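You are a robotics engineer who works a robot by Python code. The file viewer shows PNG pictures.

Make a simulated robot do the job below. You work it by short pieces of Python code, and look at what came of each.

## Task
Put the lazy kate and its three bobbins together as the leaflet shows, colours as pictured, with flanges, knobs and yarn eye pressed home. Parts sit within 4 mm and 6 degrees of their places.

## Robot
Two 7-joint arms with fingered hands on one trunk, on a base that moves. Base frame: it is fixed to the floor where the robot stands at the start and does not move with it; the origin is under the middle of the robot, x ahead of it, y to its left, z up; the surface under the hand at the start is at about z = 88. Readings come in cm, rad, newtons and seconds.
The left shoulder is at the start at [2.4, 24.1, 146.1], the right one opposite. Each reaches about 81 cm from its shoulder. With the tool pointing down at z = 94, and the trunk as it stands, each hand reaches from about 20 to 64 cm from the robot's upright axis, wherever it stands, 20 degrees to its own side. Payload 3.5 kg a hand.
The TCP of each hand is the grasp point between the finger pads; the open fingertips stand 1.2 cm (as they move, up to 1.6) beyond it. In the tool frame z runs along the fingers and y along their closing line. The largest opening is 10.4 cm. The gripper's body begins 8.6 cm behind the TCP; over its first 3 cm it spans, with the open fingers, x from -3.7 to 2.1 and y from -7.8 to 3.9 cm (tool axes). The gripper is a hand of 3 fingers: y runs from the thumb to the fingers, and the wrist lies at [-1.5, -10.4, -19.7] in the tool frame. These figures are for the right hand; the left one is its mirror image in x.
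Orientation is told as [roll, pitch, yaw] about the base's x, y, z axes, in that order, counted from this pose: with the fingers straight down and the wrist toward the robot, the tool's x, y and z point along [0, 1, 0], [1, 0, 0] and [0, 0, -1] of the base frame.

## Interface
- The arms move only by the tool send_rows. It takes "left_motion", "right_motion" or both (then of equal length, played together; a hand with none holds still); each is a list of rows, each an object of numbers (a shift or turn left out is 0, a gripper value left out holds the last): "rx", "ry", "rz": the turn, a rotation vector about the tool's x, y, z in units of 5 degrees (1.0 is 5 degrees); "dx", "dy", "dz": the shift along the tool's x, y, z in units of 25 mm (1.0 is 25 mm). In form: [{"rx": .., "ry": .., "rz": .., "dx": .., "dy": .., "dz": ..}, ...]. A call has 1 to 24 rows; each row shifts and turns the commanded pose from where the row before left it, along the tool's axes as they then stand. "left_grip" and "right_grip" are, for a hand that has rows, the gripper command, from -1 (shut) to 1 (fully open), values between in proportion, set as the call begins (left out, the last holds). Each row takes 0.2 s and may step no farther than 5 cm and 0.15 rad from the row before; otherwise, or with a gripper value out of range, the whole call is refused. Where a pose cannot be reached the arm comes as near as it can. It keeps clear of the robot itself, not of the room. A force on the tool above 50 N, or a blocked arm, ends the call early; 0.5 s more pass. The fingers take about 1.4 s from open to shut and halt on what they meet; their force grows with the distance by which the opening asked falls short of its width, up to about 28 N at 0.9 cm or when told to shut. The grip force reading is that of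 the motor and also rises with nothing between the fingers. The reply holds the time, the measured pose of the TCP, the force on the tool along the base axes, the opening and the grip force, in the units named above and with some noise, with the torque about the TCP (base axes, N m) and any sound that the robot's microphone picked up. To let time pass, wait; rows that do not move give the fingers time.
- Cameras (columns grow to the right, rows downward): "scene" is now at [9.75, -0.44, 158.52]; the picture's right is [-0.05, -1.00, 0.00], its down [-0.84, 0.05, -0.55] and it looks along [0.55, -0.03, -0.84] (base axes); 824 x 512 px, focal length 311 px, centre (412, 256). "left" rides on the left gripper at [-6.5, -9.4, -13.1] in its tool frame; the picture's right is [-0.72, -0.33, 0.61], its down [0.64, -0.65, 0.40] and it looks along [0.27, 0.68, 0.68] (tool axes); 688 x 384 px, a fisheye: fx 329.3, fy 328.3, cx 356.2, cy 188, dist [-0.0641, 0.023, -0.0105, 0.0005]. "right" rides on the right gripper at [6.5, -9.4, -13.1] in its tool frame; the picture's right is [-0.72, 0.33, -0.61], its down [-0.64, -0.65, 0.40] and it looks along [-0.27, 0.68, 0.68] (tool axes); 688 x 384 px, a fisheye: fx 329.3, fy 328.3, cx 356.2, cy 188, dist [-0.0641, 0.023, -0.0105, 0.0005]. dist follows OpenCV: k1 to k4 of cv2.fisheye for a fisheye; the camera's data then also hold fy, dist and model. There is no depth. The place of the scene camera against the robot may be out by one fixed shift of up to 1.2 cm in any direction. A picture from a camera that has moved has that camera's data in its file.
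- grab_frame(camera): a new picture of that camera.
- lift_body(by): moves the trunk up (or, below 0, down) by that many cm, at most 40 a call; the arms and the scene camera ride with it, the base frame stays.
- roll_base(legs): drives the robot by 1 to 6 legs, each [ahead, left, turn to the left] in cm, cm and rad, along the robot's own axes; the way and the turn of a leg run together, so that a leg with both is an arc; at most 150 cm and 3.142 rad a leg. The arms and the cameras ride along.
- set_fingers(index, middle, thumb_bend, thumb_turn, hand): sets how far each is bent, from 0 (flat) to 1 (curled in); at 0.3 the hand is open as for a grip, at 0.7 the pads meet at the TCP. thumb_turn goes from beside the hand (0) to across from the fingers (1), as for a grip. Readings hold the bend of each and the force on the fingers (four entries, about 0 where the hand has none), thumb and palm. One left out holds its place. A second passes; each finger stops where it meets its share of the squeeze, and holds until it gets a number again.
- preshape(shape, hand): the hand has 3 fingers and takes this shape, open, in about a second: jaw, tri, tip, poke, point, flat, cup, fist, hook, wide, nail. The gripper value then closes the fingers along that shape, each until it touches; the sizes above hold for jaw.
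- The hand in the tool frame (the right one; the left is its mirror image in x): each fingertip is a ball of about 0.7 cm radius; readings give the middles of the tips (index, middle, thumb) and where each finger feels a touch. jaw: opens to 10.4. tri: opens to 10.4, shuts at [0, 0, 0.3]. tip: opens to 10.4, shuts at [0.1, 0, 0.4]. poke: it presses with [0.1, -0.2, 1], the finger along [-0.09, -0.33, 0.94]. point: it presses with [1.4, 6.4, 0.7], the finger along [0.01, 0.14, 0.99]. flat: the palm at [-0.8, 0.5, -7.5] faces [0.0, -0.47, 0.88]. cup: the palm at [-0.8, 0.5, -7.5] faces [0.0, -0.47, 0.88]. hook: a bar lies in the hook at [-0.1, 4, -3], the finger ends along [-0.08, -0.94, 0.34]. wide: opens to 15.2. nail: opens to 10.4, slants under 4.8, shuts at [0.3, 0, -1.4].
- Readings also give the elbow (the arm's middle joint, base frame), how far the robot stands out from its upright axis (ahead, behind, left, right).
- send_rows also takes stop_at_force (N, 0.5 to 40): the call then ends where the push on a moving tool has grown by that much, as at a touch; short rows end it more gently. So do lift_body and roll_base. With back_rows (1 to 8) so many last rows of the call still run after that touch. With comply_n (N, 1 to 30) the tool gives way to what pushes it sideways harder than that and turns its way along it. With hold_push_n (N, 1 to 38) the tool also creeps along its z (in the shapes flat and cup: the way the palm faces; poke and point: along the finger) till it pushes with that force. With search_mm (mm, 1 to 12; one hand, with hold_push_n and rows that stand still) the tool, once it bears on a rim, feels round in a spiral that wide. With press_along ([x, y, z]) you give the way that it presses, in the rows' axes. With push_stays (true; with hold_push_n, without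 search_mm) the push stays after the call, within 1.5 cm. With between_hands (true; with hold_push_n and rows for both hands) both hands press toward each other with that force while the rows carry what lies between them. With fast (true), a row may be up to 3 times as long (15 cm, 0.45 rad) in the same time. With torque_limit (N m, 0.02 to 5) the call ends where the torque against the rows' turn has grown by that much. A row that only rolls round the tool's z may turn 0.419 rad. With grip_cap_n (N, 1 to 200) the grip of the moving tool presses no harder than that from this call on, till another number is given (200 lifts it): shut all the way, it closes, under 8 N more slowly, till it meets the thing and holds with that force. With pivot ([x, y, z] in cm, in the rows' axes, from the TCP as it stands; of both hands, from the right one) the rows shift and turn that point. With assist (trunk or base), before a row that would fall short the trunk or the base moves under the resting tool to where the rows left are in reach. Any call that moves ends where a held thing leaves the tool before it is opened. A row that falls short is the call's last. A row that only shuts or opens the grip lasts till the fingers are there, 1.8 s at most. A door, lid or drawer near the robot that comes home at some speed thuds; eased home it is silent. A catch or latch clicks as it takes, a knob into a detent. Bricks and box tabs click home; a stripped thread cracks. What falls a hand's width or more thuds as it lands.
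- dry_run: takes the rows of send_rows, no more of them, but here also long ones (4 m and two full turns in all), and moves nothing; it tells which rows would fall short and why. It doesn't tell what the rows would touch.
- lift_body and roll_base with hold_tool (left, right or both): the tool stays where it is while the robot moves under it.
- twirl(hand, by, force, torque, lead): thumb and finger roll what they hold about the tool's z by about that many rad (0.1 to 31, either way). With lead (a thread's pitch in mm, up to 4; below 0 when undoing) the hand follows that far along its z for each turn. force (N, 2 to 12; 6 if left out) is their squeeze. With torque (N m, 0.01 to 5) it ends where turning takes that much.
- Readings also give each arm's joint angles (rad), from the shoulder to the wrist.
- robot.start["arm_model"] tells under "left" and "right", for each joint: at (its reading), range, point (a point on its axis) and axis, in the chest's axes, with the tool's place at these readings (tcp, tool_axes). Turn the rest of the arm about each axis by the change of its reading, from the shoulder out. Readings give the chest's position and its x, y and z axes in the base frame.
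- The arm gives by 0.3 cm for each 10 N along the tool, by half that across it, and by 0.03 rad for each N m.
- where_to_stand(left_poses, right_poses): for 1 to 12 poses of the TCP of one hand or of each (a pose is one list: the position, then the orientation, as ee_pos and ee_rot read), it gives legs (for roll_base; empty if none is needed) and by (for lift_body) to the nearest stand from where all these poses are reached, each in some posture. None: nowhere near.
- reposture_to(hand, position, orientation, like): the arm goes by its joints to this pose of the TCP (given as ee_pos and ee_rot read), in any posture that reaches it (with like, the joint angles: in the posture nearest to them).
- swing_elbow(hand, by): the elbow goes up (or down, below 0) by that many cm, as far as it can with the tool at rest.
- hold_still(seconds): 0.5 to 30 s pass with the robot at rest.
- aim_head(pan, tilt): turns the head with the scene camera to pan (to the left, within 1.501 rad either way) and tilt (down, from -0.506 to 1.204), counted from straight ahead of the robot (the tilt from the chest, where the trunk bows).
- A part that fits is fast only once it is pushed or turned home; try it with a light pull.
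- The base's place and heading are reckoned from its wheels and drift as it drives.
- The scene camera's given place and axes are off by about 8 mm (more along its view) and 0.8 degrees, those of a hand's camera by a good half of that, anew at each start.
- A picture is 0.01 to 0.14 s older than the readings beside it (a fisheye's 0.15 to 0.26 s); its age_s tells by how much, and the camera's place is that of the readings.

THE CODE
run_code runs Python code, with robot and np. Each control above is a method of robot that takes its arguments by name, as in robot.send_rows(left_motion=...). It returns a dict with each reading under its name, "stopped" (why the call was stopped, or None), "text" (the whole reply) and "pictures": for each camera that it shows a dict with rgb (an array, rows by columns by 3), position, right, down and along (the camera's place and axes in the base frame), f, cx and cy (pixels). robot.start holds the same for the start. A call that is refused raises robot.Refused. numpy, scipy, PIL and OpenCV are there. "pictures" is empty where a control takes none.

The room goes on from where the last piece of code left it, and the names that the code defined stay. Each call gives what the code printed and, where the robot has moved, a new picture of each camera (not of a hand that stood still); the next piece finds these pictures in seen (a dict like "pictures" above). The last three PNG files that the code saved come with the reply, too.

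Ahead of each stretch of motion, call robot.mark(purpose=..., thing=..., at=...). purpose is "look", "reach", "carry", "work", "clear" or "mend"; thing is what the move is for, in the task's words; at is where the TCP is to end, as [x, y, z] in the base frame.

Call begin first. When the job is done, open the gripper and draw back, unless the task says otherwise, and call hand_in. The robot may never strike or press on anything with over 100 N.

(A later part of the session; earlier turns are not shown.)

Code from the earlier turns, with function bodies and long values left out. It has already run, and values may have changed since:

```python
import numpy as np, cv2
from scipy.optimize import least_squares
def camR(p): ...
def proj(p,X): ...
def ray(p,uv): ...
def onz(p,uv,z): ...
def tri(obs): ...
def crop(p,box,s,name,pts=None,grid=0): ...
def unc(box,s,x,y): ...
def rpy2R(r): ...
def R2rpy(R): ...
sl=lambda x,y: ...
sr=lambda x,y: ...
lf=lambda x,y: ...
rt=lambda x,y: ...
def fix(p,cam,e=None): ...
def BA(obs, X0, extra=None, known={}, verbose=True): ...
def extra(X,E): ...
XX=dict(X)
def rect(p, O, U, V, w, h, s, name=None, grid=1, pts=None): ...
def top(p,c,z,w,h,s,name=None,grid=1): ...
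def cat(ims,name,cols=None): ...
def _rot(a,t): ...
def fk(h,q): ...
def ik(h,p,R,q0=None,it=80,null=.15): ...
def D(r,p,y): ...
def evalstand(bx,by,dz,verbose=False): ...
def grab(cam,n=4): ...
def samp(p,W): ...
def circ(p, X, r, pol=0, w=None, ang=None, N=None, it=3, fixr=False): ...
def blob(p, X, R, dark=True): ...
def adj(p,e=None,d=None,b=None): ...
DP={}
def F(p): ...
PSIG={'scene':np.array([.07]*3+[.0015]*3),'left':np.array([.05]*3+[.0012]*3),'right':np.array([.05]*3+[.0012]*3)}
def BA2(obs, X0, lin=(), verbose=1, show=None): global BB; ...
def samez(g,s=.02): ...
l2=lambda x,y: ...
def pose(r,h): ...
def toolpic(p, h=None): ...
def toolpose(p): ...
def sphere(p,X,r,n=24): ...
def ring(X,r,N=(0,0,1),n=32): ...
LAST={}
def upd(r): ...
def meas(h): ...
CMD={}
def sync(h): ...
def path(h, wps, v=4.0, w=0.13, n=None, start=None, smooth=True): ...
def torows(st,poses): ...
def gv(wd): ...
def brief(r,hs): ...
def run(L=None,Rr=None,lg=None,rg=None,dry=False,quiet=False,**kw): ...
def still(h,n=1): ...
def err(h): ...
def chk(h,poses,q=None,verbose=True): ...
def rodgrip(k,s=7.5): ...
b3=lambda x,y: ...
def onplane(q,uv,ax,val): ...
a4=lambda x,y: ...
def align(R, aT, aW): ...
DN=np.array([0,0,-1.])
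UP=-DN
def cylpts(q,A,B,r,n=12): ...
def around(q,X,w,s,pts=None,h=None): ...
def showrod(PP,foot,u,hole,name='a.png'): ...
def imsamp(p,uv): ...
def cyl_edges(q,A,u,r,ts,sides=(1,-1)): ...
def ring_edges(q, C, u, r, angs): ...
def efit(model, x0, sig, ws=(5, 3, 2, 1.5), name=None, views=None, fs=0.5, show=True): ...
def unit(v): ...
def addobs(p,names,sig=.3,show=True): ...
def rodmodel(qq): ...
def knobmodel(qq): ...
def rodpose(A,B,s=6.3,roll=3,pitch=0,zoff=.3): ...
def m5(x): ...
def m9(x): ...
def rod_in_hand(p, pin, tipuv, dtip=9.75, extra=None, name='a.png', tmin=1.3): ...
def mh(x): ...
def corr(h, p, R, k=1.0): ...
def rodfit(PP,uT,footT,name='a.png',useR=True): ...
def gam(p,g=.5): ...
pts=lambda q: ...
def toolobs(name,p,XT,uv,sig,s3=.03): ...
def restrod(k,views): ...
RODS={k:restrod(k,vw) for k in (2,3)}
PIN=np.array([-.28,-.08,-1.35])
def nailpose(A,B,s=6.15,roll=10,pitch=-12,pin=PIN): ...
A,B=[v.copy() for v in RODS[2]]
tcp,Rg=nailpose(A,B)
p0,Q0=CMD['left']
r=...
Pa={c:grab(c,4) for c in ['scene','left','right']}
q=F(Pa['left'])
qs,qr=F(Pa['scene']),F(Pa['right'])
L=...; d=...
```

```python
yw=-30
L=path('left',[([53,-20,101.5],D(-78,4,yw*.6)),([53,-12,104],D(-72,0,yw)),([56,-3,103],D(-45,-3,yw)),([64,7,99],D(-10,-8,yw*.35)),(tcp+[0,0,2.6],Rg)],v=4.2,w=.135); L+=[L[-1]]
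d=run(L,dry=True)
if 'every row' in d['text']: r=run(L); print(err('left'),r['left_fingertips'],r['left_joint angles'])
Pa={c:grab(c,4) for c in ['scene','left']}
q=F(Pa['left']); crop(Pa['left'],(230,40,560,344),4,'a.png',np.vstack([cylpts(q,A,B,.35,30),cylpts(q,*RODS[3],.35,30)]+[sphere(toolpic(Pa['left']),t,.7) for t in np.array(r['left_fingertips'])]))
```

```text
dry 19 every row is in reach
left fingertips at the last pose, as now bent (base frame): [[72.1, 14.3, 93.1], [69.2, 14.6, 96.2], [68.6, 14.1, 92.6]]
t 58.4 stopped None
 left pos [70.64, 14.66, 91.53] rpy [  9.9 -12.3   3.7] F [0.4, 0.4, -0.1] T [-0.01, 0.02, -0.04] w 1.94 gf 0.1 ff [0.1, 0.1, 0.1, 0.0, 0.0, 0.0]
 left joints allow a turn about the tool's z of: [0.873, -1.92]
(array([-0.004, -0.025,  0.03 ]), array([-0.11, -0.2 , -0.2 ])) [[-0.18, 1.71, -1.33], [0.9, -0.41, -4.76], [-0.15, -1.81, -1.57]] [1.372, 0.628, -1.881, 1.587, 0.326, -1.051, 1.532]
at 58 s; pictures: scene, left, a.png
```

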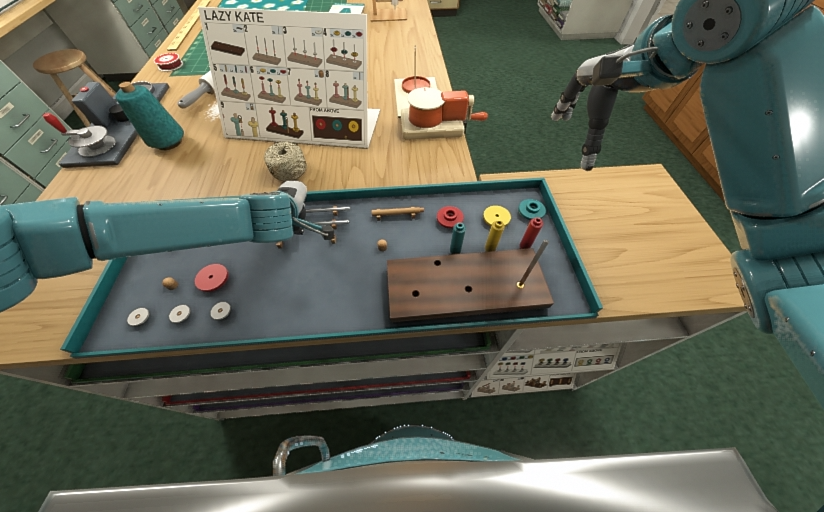

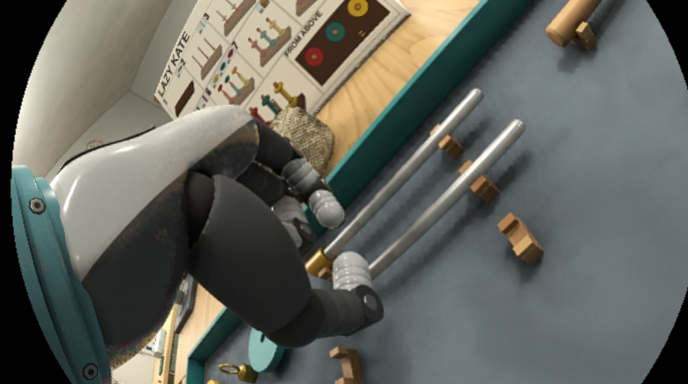

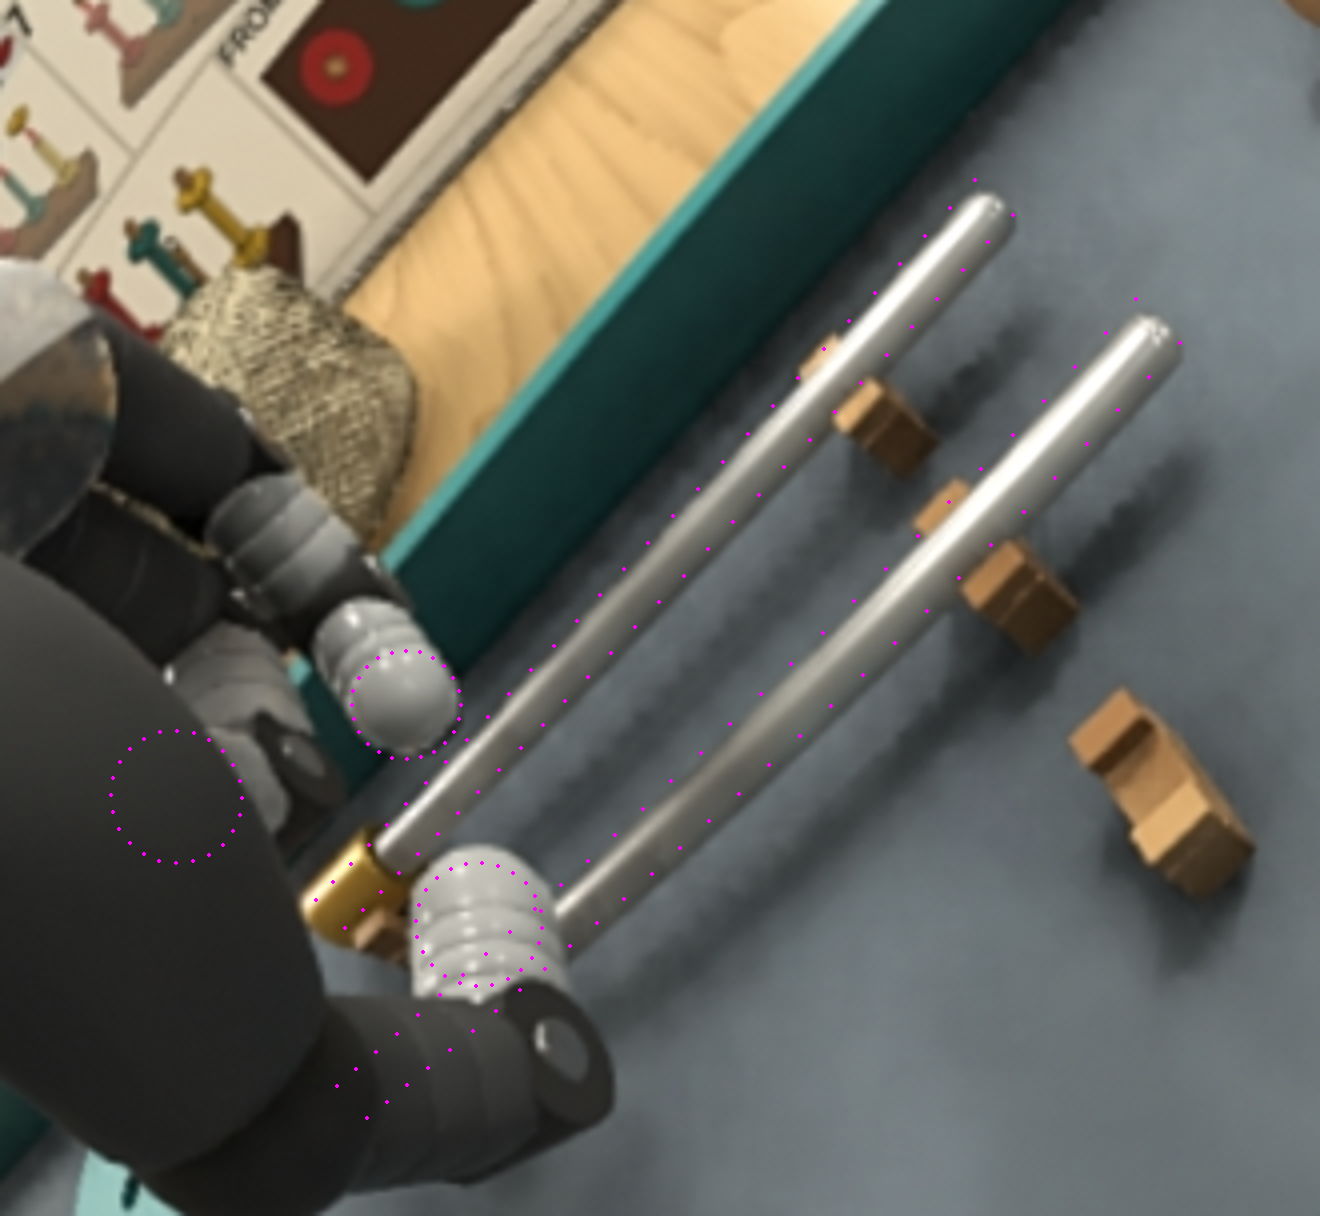

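```python
tcp2=tcp+[-.05,0,-.05]
L=path('left',[(tcp2,Rg)],v=1.2); r=run(L+[L[-1]]*2); print(err('left'),r.get('left_touch'))
pa=grab('left')
if not r.get('left_touch'):
    r=run(still('left',4),lg=-1,grip_cap_n=6); print(err('left'),r['left_fingertips'],r.get('left_touch'))
pb=grab('left'); cat([crop(p,(260,90,540,330),2.6,None,grid=10) for p in (pa,pb)],'a.png',2)
```

```text
t 59.7 stopped None
 left pos [70.66, 14.56, 88.87] rpy [  9.7 -12.3   3.7] F [0.4, -0.3, -0.9] T [0.02, 0.0, 0.02] w 1.94 gf 0.0 ff [0.0, 0.1, 0.1, 0.0, 0.0, 0.0]
 left_mean force: [-0.39, 0.21, 0.01]
 right_mean force: [0.32, -0.02, 0.23]
 left joints allow a turn about the tool's z of: [0.873, -1.745]
(array([ 0.194, -0.014, -0.038]), array([-0.05, -0.21, -0.3 ])) None
t 61.7 stopped None
 left pos [70.68, 14.56, 88.9] rpy [  9.7 -12.3   3.7] F [0.7, -0.2, -0.3] T [0.0, 0.01, 0.02] w 0.23 gf 5.8 ff [5.3, 0.1, 0.0, 0.0, 4.7, 0.0]
 left_mean force: [0.19, -0.03, -0.05]
 left_touch: [[-0.44, 0.1, -1.35], None, [-0.26, -0.74, -1.43]]
 right_mean force: [0.09, 0.02, 0.07]
 left joints allow a turn about the tool's z of: [0.873, -1.745]
(array([ 0.206, -0.007, -0.019]), array([-0.07, -0.22, -0.31])) [[-0.43, 0.51, -1.39], [0.9, -0.32, -5.67], [-0.28, -1.13, -1.56]] [[-0.44, 0.1, -1.35], None, [-0.26, -0.74, -1.43]]
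at 62 s; pictures: scene, left, a.png
```

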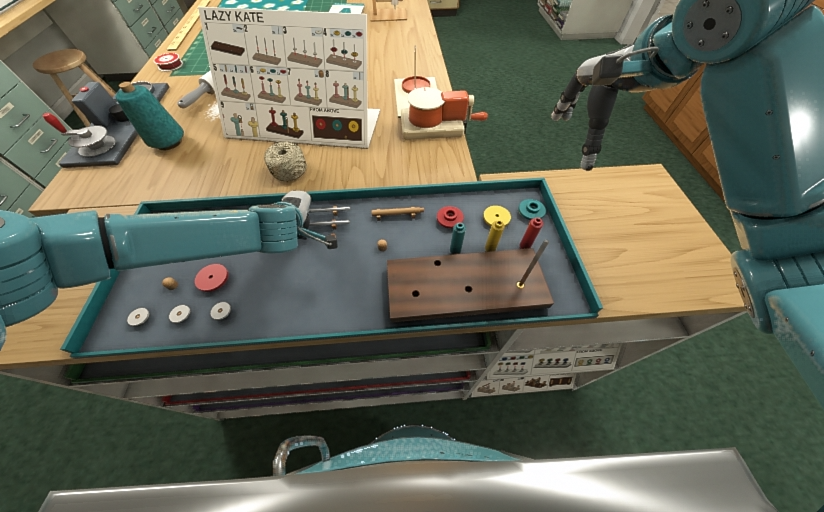

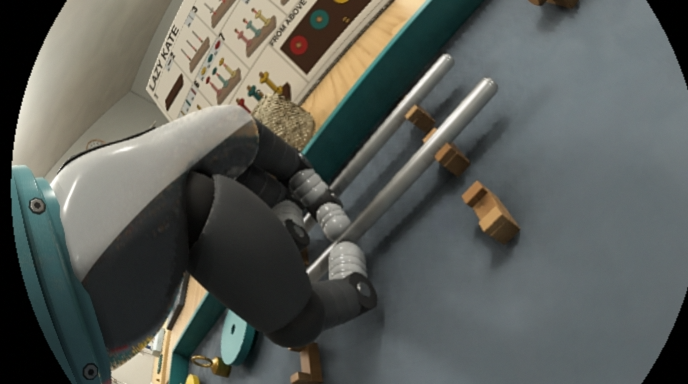

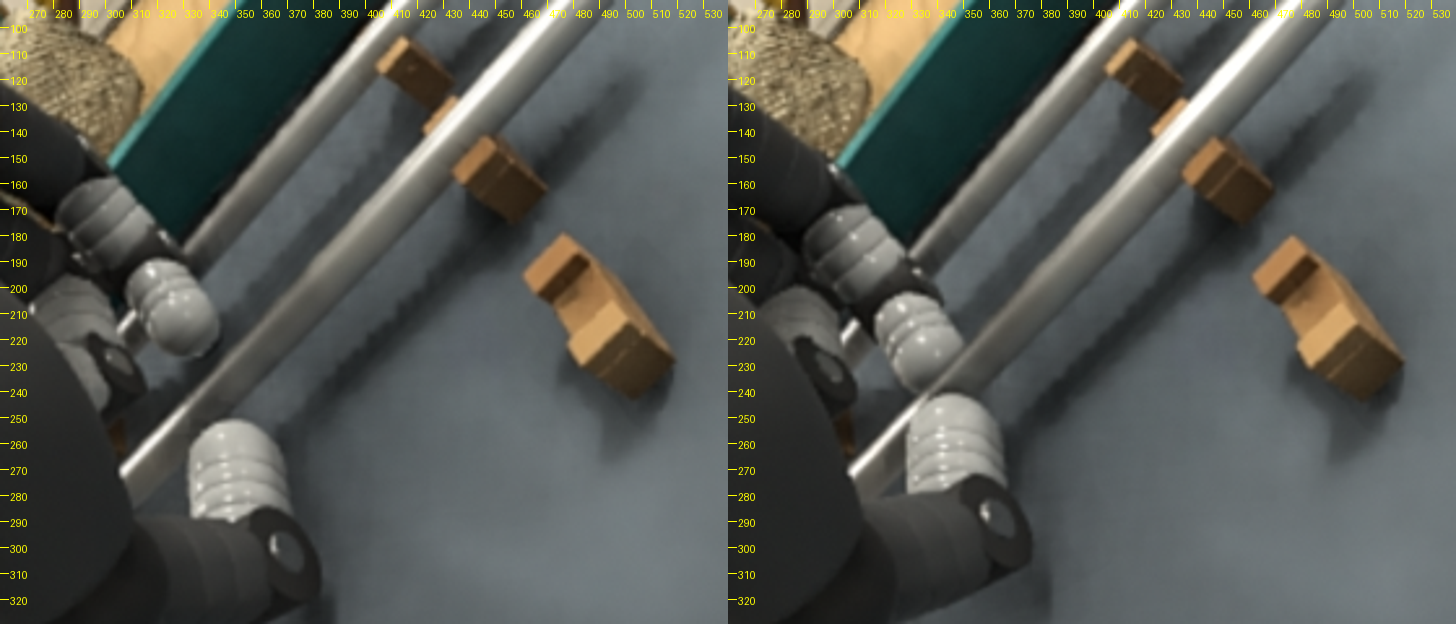

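```python
p0,Q0=CMD['left']
robot.mark(purpose='carry',thing='second rod',at=[52.8,-21.4,95.5])
r=run(path('left',[(p0+[0,0,2.5],Q0)],v=.9)); print(err('left'),r['left_fingertips'],r.get('left_touch'))
Pb={c:grab(c,4) for c in ['scene','left']}
def rodfit2(PP,uT,pinT,name='a.png',scene=True,dtip=9.75,ws=(12,6,3,2,1.5)):
    pt,Rt=toolpose(PP['left']); ql=toolpic(PP['left']); qs=dict(F(PP['scene']))
    qs['position']=Rt.T@(qs['position']-pt)
    for k in ['right','down','along']: qs[k]=Rt.T@qs[k]
    def mh(x):
        A=x[:3]; u=-unit([uT[0],uT[1]+x[3],uT[2]+x[4]]); T=A+u*x[5]
        o=[(ql,*cyl_edges(ql,A,u,.35,np.linspace(1.5,x[5]-.6,24))),(ql,*cyl_edges(ql,A,u,.35,np.linspace(-2.3,-1.3,4))),(ql,*ring_edges(ql,T,u,.25,[150,165,180,195,210]))]
        if scene: o.append((qs,*cyl_edges(qs,A,u,.35,np.linspace(2.5 if scene is True else scene,x[5]-.6,14))))
        return o
    x=efit(mh,np.r_[pinT,0,0,dtip],[.01,.05,.05,.1,.1,.05],ws=ws,name=name)
    u=unit([uT[0],uT[1]+x[3],uT[2]+x[4]]); return u,x[:3]+u*(15.9-x[5]),x[:3]
uT=Q0.T@unit(A-B); print(uT)
uT,footT,pinT=rodfit2(Pb,uT,np.array([-.33,-.25,-1.38]),scene=False); print(uT,footT,pinT)
```

```text
t 62.8 stopped None
 left pos [70.59, 14.67, 91.46] rpy [  9.8 -12.3   3.6] F [0.4, 0.1, 1.0] T [0.04, -0.01, -0.01] w 0.26 gf 5.8 ff [4.7, 0.0, 0.0, 0.0, 4.8, 0.0]
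 left_touch: [[-0.5, 0.05, -1.28], None, [-0.29, -0.67, -1.39]]
 left joints allow a turn about the tool's z of: [0.873, -1.92]
(array([ 0.078,  0.041, -0.015]), array([-0.13, -0.35, -0.31])) [[-0.34, 0.61, -1.31], [0.83, -0.34, -5.84], [-0.19, -1.2, -1.47]] [[-0.5, 0.05, -1.28], None, [-0.29, -0.67, -1.39]]
[0.985 0.    0.174]
fit [-0.33   0.047 -1.39   0.175  0.182  9.424] sd [0.01  0.051 0.053 0.028 0.03  0.051] med px 0.20 n 54
[0.928 0.165 0.335] [5.678 1.117 0.779] [-0.33   0.047 -1.39 ]
at 63 s; pictures: scene, left, a.png
```

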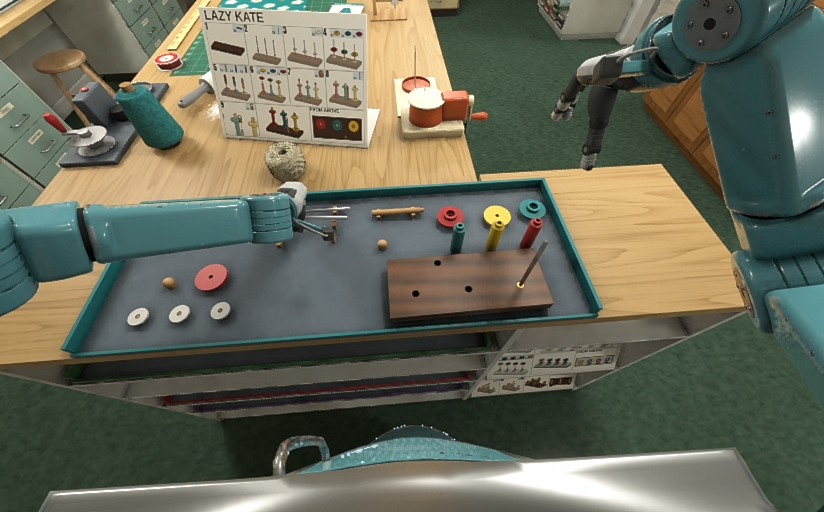

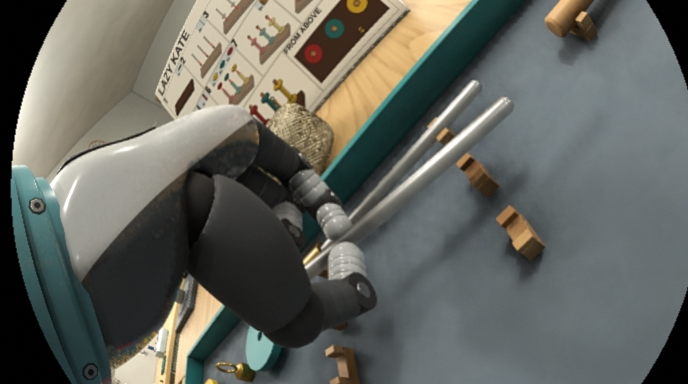

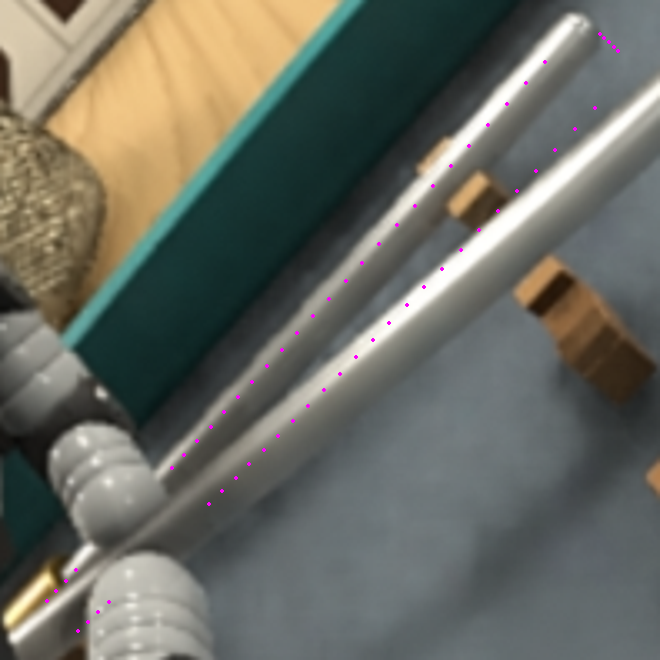

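```python
tp,e=tri([(F(Pb['scene']),[346,216.5]),(F(Pb['left']),[510,102.5])]); pt,Rt=toolpose(Pb['left']); print(Rt.T@(tp-pt),e)
pin=np.array([-.33,-.25,-1.33]); tipT=rod_in_hand(Pb['left'],pin,[510,102.5])
uT,footT,pinT=rodfit2(Pb,unit(pin-tipT),pin,scene=7,ws=(3,2,1.5)); print(uT,footT,pinT,Rt@uT)
p0,Q0=CMD['left']
def rodcarry(hole,yaw=-6,up=1.2):
    p0,Q0=CMD['left']
    Ri=align(D(-82,0,yaw),uT,DN); pi_=XX[hole]+[0,0,up]-Ri@footT; print(pi_,np.degrees(R2rpy(Ri)))
    L=path('left',[(p0+[-2,-1,4],D(3,-10,2)),([61,5,100.5],D(-35,-5,-8)),(pi_+[0,7,2.2],D(-72,0,yaw-4)),(pi_,Ri)],v=3.4,w=.115)
    return L+[L[-1]]*2
L=rodcarry('hM',-10); d=run(L,dry=True); chk('left',L[::4])
```

```text
[-9.905 -0.737 -2.44 ] [[0.7, 1.2], [-6.4, -2.4]]
tip candidates [array([-9.956, -1.16 , -2.584]), array([-9.436, -2.355, -4.106])]
fit [-0.331 -0.269 -1.32  -0.039 -0.041  9.92 ] sd [0.01  0.034 0.045 0.012 0.016 0.041] med px 0.22 n 81
[0.995 0.055 0.088] [ 5.618  0.06  -0.795] [-0.331 -0.269 -1.32 ] [-0.026  0.995  0.093]
[ 52.855 -21.387  98.347] [-84.955   3.151 -10.081]
dry 19 every row is in reach
left fingertips at the last pose, as now bent (base frame): [[53.7, -20.2, 98.7], [53.5, -15.6, 98.0], [51.9, -19.7, 98.6]]
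[69.8 14.3 93.3] [  7. -11.   3.] err 0.00 mg 0.85 [ 1.16  0.71 -1.52  1.67  0.31 -1.1   1.29] elbow [ 38.  33. 118.]
[64.6 10.  99.1] [-16.  -7.  -3.] err 0.00 mg 0.60 [ 1.09  0.93 -1.31  1.92  0.68 -0.85  1.17] elbow [ 33.  38. 119.]
[ 59.6   2.9 100.5] [-41.  -4.  -9.] err 0.00 mg 0.56 [ 0.95  0.96 -1.23  1.95  1.01 -0.51  1.05] elbow [ 31.  38. 117.]
[ 53.5 -10.1 100.5] [-64.  -1. -13.] err 0.00 mg 0.57 [ 0.72  0.72 -1.19  1.94  0.97 -0.32  1.16] elbow [ 32.  33. 110.]
[ 52.9 -21.4  98.3] [-85.   3. -10.] err 0.00 mg 0.77 [ 0.62  0.37 -1.28  1.61  0.98  0.02  1.22] elbow [ 32.  24. 105.]
at 63 s; pictures: scene, a.png
```

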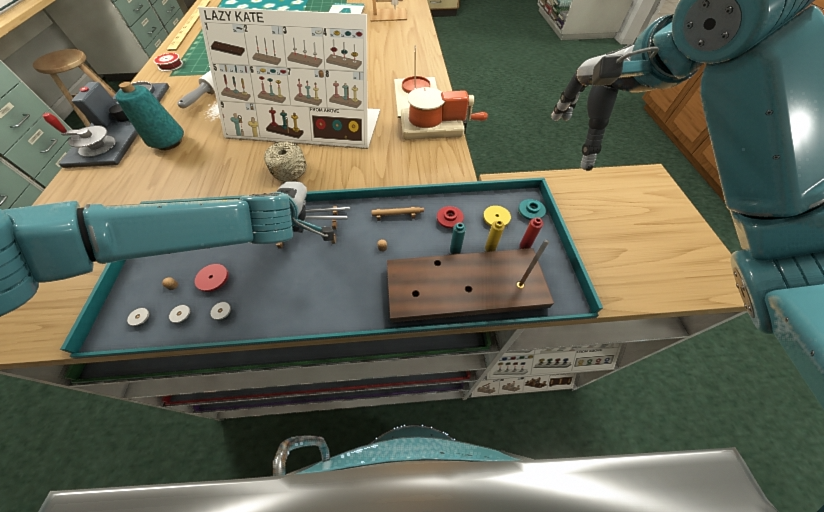

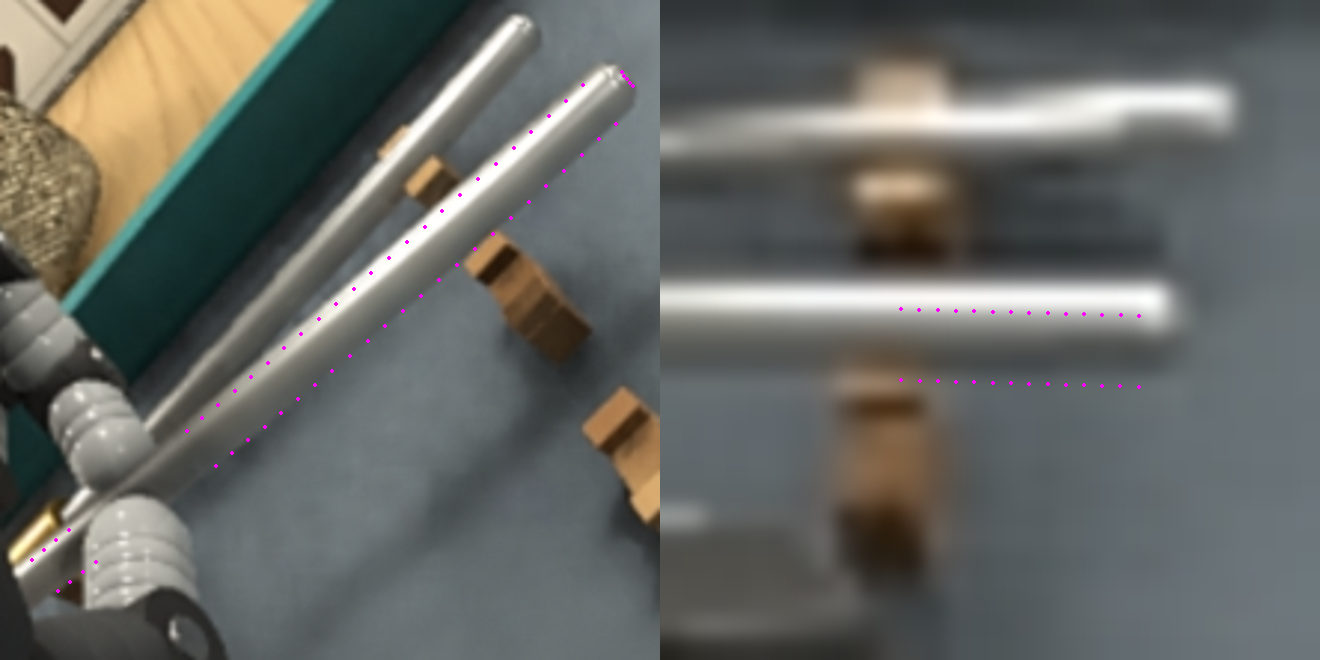

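```python
L=rodcarry('hM',-20,1.0); d=run(L,dry=True)
if 'every row' in d['text']:
    r=run(L); print(r['left_fingertips'],r.get('left_touch'),err('left'),r['left_joint angles'])
    Pc={c:grab(c,8) for c in ['scene','left','right']}
    pt,Rt=toolpose(Pc['left']); showrod(Pc,pt+Rt@footT,Rt@uT,XX['hM'])
```

```text
[ 52.627 -21.37   98.147] [-84.955   3.151 -20.081]
dry 19 every row is in reach
left fingertips at the last pose, as now bent (base frame): [[53.6, -20.4, 98.5], [54.3, -15.8, 97.8], [52.0, -19.6, 98.4]]
t 66.8 stopped None
 left pos [52.4, -21.2, 97.88] rpy [-84.9   2.9 -20.2] F [-0.4, 0.3, 0.0] T [-0.03, 0.03, -0.03] w 0.08 gf 6.2 ff [5.6, 0.0, 0.0, 0.1, 5.1, 0.0]
 left_mean force: [0.24, 0.28, -1.03]
 left_touch: [[-0.39, 0.05, -1.16], None, [-0.31, -0.6, -1.31]]
 right_mean force: [0.11, -0.25, 0.06]
 left joints allow a turn about the tool's z of: [1.047, -2.443]
[[-0.4, 0.61, -1.23], [0.83, -0.34, -5.84], [-0.26, -1.17, -1.48]] [[-0.39, 0.05, -1.16], None, [-0.31, -0.6, -1.31]] (array([-0.041,  0.189, -0.306]), array([-0.01, -0.22, -0.08])) [1.058, 0.358, -1.826, 1.478, 1.038, 0.356, 1.532]
at 67 s; pictures: scene, left, a.png
```

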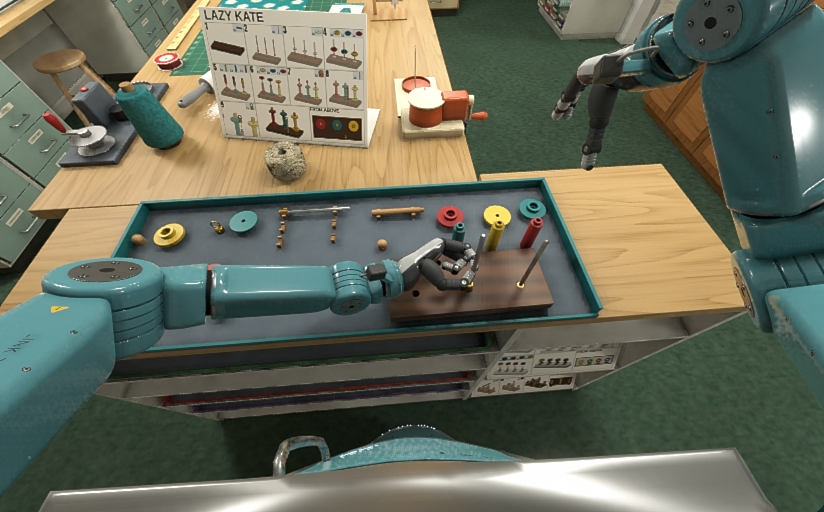

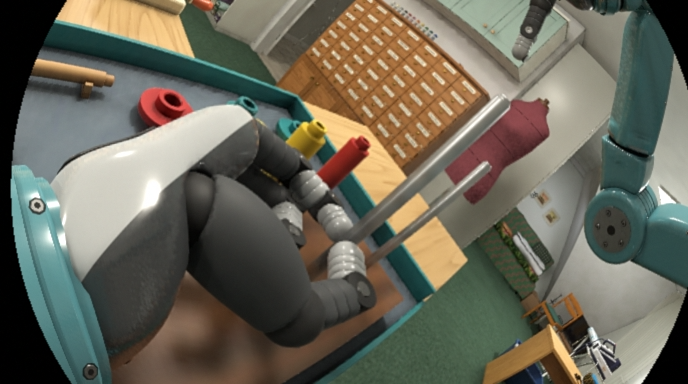

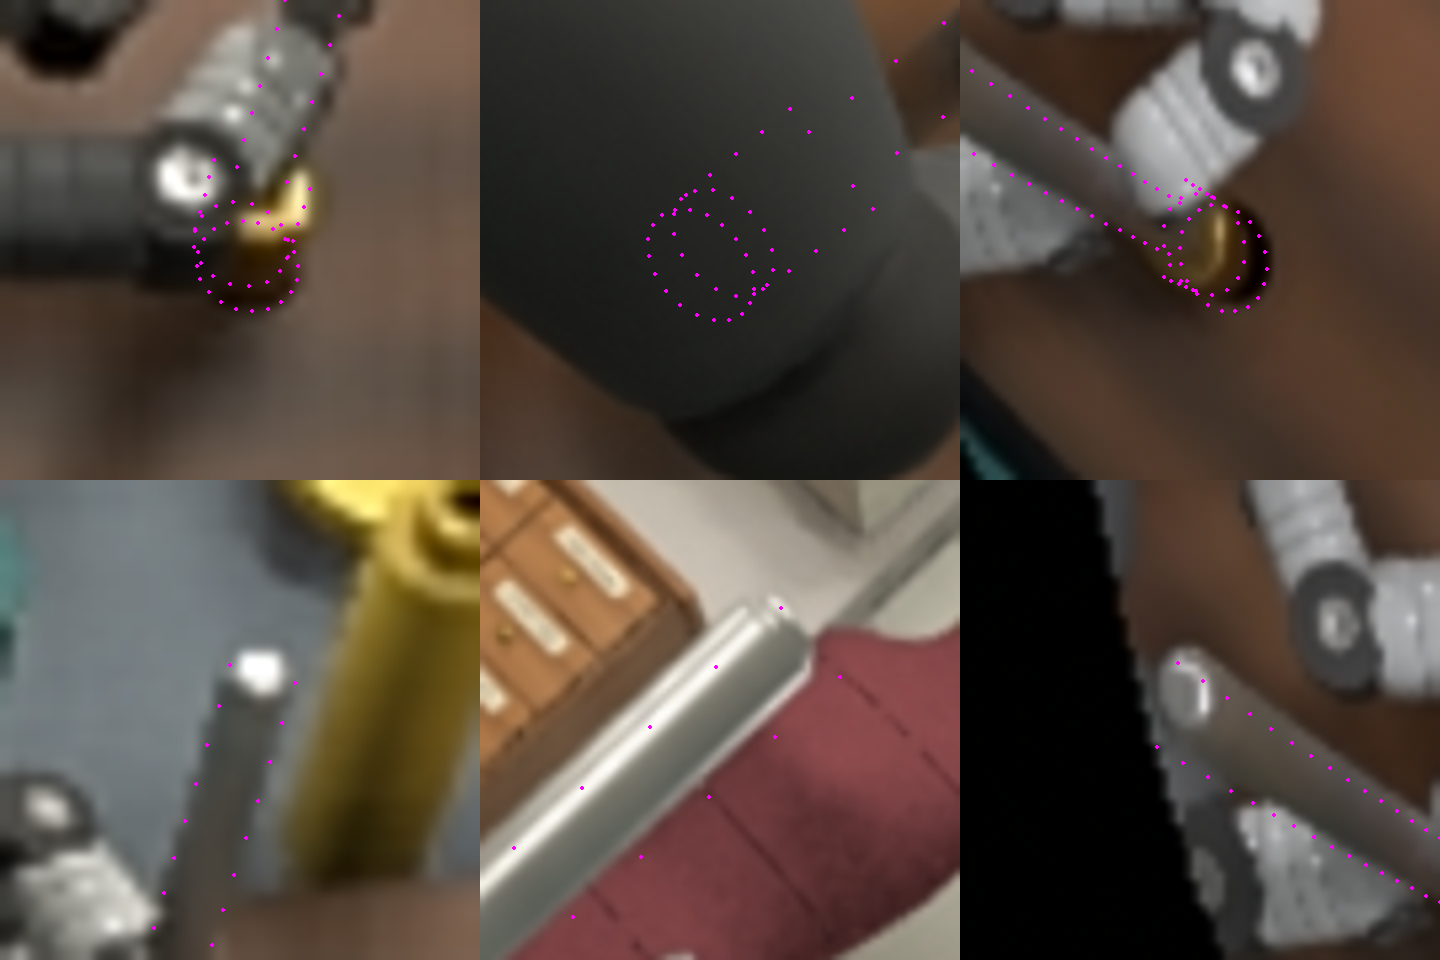

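```python
KEEP=[]
def reg(p,names,sig=.3,show=False):
    ob=addobs(p,names,sig,show=show); KEEP.append(p)
    if not ob: return F(p)
    W=np.array([XX[o[0]] for o in ob]); uv=np.array([o[2] for o in ob]); S_=PSIG[p['cam']]*1.3
    s=least_squares(lambda d:np.r_[((proj(adj(p,None,d),W)-uv)/sig).ravel(),d/S_],np.zeros(6),loss='cauchy',f_scale=2,x_scale=S_)
    DP[id(p)]=s.x; print('reg',p['cam'],len(ob),np.round(s.x[:3],2),np.round(np.degrees(s.x[3:]),2),'px',np.round(np.abs(s.fun[:-6]*sig).max(),2))
    return F(p)
qs=reg(Pc['scene'],['hL','coreY','coreR','botR','topY','botT','topT','w1']); qr=reg(Pc['right'],['coreT','coreY','coreR','botR','topY']); ql=reg(Pc['left'],['coreY','coreR','botR'],.5)
pt,Rt=toolpose(Pc['left']); foot=pt+Rt@footT; u=Rt@uT
tip0,e=tri([(qs,[484.0,235.2]),(ql,[505,99])]); print(tip0,e,foot-15.9*u)
def mfoot(x):
    A=x[:3]; u=unit(x[3:6]-A); o=[]
    o+=[(ql,*cyl_edges(ql,A,u,.35,np.linspace(8,15.2,14),(1,))),(ql,*cyl_edges(ql,A,u,.35,np.linspace(8,15.2,14),(-1,))),(ql,*ring_edges(ql,A+15.9*u,u,.25,[150,180,210]))]
    o+=[(qs,*cyl_edges(qs,A,u,.35,np.linspace(9,15,10))),(qs,*cyl_edges(qs,A,u,.665,np.linspace(.3,1.7,5),(1,)))]
    o+=[(qr,*cyl_edges(qr,A,u,.35,np.linspace(9,15,10))),(qr,*ring_edges(qr,A+.05*u,u,.65,np.linspace(-80,80,11))),(qr,*ring_edges(qr,A+2*u,u,.65,[90,105,120]))]
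    return o
x=efit(mfoot,np.r_[foot,tip0],[.3]*6,ws=(2.5,2,1.5),name='a.png'); u=unit(x[:3]-x[3:]); foot=x[:3]; print(u,foot-XX['hM'])
cat([around(gam(q,.7),XX['hM']+[0,0,1],w,240/w,np.vstack([proj(q,ring(XX['hM'],.71)),proj(q,ring(foot,.665,u,16)),proj(q,ring(foot-2*u,.665,u,16))])) for q,w in ((qs,12),(qr,18))],'b.png')
```

```text
bad w1 (array([48.606, 41.307, 89.975]), np.float64(1.8672584133783405), 0.10664101780443258, 47)
reg scene 7 [-0.02  0.   -0.02] [ 0.02 -0.    0.01] px 0.14
reg right 5 [ 0.01  0.03 -0.06] [-0.03 -0.02 -0.02] px 0.15
reg left 3 [ 0.07 -0.03 -0.02] [0.03 0.02 0.05] px 1.01
[ 52.886 -19.969 108.097] [[-0.3, -0.7], [0.6, 2.5]] [ 52.76  -19.887 108.221]
fit [ 52.748 -19.982  92.356  52.868 -19.863 108.097] sd [0.033 0.028 0.023 0.016 0.037 0.3  ] med px 0.28 n 85
[-0.008 -0.008 -1.   ] [-0.092  0.096  0.73 ]
at 67 s; pictures: a.png, b.png
```

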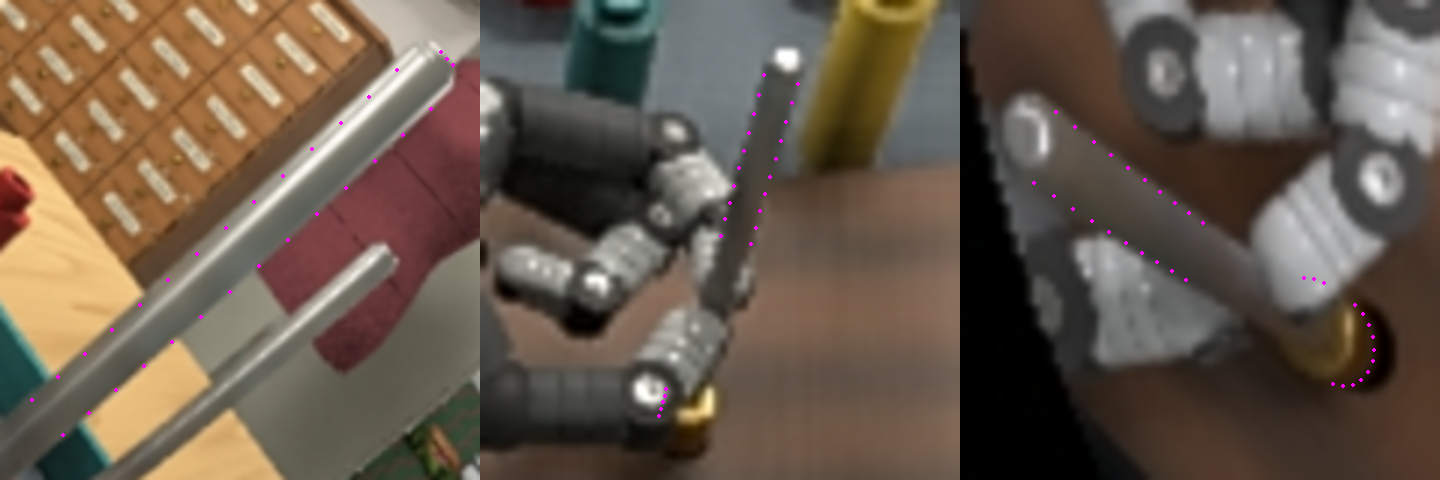

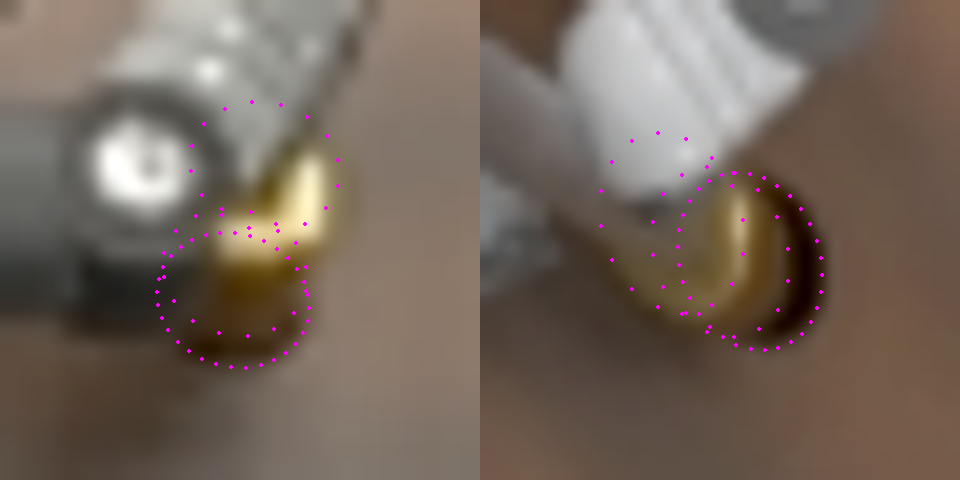

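```python
pt,Rt=toolpose(Pc['left']); footT=Rt.T@(foot-pt); uT=Rt.T@u
pc,Rc=CMD['left']; p1=pc+[.09,-.10,-.55]
r=run(path('left',[(p1,Rc)],v=.3)+[(p1,Rc)]); pt,Rt=meas('left'); print(pt+Rt@footT-XX['hM'],err('left'))
def footlook(hole,sn,rn):
    P={c:grab(c,8) for c in ['scene','left','right']}; qs=reg(P['scene'],sn); qr=reg(P['right'],rn); ql=F(P['left']); pt,Rt=toolpose(P['left']); foot=pt+Rt@footT; u=Rt@uT
    cat([around(gam(q,.7),XX[hole]+[0,0,1],w,240/w,np.vstack([proj(q,ring(XX[hole],.71)),proj(q,ring(foot,.665,u,12)),proj(q,ring(foot-2*u,.665,u,12))])) for q,w in ((qs,12),(qr,18))]+[around(ql,foot-15*u,40,6,cylpts(ql,foot-8*u,foot-15.9*u,.35,20))],'b.png')
    return P
Pd=footlook('hM',['hL','coreY','coreR','botR','topY','botT','topT'],['coreT','coreY','coreR','botR','topY'])
```

```text
t 67.5 stopped None
 left pos [52.57, -21.37, 97.36] rpy [-84.9   2.9 -20.1] F [0.3, -0.4, -1.0] T [-0.01, -0.01, 0.01] w 0.08 gf 5.9 ff [5.5, 0.0, 0.0, 0.0, 5.2, 0.0]
 left_touch: [[-0.39, 0.08, -1.18], None, [-0.38, -0.61, -1.33]]
 left joints allow a turn about the tool's z of: [1.047, -2.269]
[-0.04  -0.108  0.381] (array([-0.08 ,  0.069, -0.108]), array([ 0.15, -0.21, -0.1 ]))
reg scene 7 [-0.02 -0.   -0.  ] [ 0.01 -0.    0.03] px 0.11
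reg right 5 [-0.    0.02 -0.08] [-0.02 -0.05 -0.  ] px 0.16
at 68 s; pictures: scene, left, b.png
```

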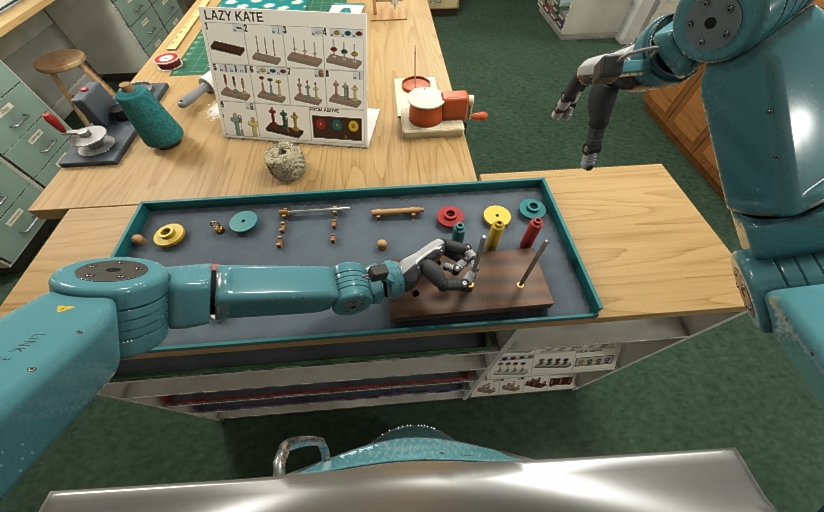

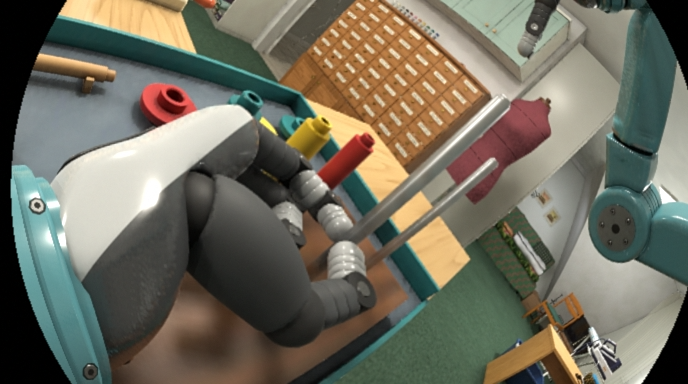

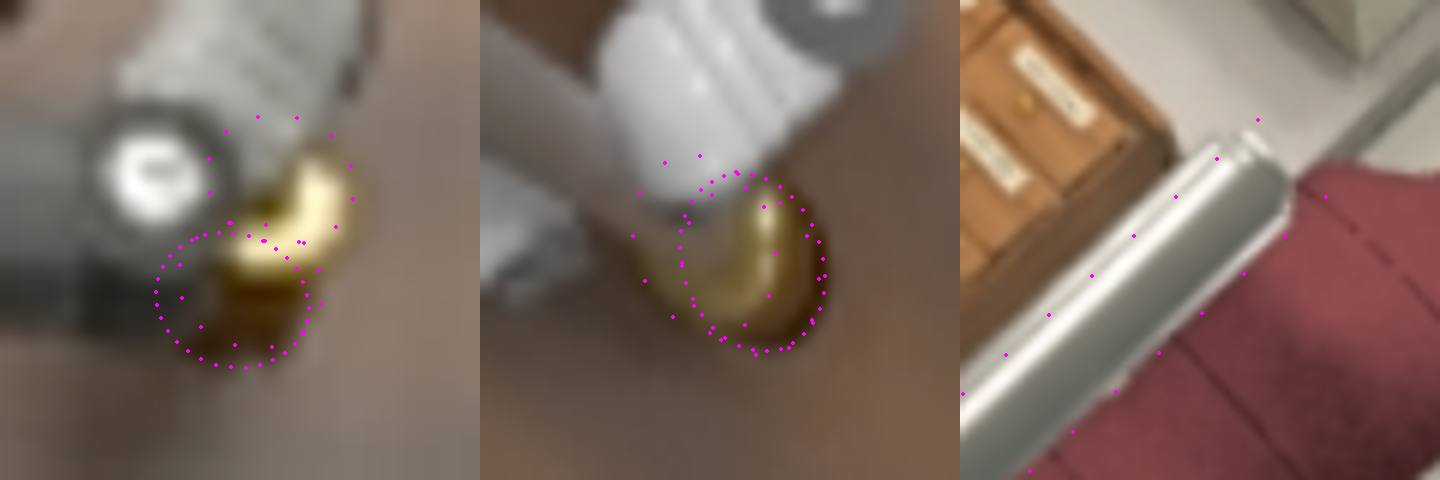

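```python
def shift_px(pa,pb,uv,w=14):
    u,v=int(uv[0]),int(uv[1]); a=pa['rgb'][v-w:v+w,u-w:u+w]; b=pb['rgb'][v-w-12:v+w+12,u-w-12:u+w+12]
    m=cv2.matchTemplate(b,a,cv2.TM_CCOEFF_NORMED); j=np.unravel_index(m.argmax(),m.shape); return j[1]-12,j[0]-12,round(float(m.max()),2)
pc,Rc=CMD['left']; p1=pc+[.03,.09,-.15]; p2=p1+[0,0,-.9]
r=run([(p1,Rc)]+path('left',[(p2,Rc)],v=.3,start=(p1,Rc))+[(p2,Rc)]*2,stop_at_force=2.5); pt,Rt=meas('left'); print(pt+Rt@footT-XX['hM'],r.get('left_touch'))
Pe=footlook('hM',['hL','coreY','coreR','botR','topY','botT','topT'],['coreT','coreY','coreR','botR','topY'])
```

```text
t 69.3 stopped None
 left pos [52.7, -21.18, 96.39] rpy [-84.7   2.9 -20.1] F [-0.5, -0.3, -0.7] T [0.0, -0.02, -0.02] w 0.08 gf 6.1 ff [5.3, 0.0, 0.0, 0.0, 5.2, 0.0]
 left_mean force: [0.16, -0.07, -0.89]
 left_touch: [[-0.44, 0.09, -1.19], None, [-0.42, -0.65, -1.35]]
 right_mean force: [0.43, 0.14, -0.05]
 left joints allow a turn about the tool's z of: [0.873, -0.698]
[ 0.147  0.037 -0.635] [[-0.44, 0.09, -1.19], None, [-0.42, -0.65, -1.35]]
reg scene 7 [-0.02 -0.   -0.  ] [0.01 0.   0.03] px 0.12
reg right 5 [-0.    0.02 -0.08] [-0.02 -0.05 -0.  ] px 0.17
at 69 s; pictures: scene, left, b.png
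```

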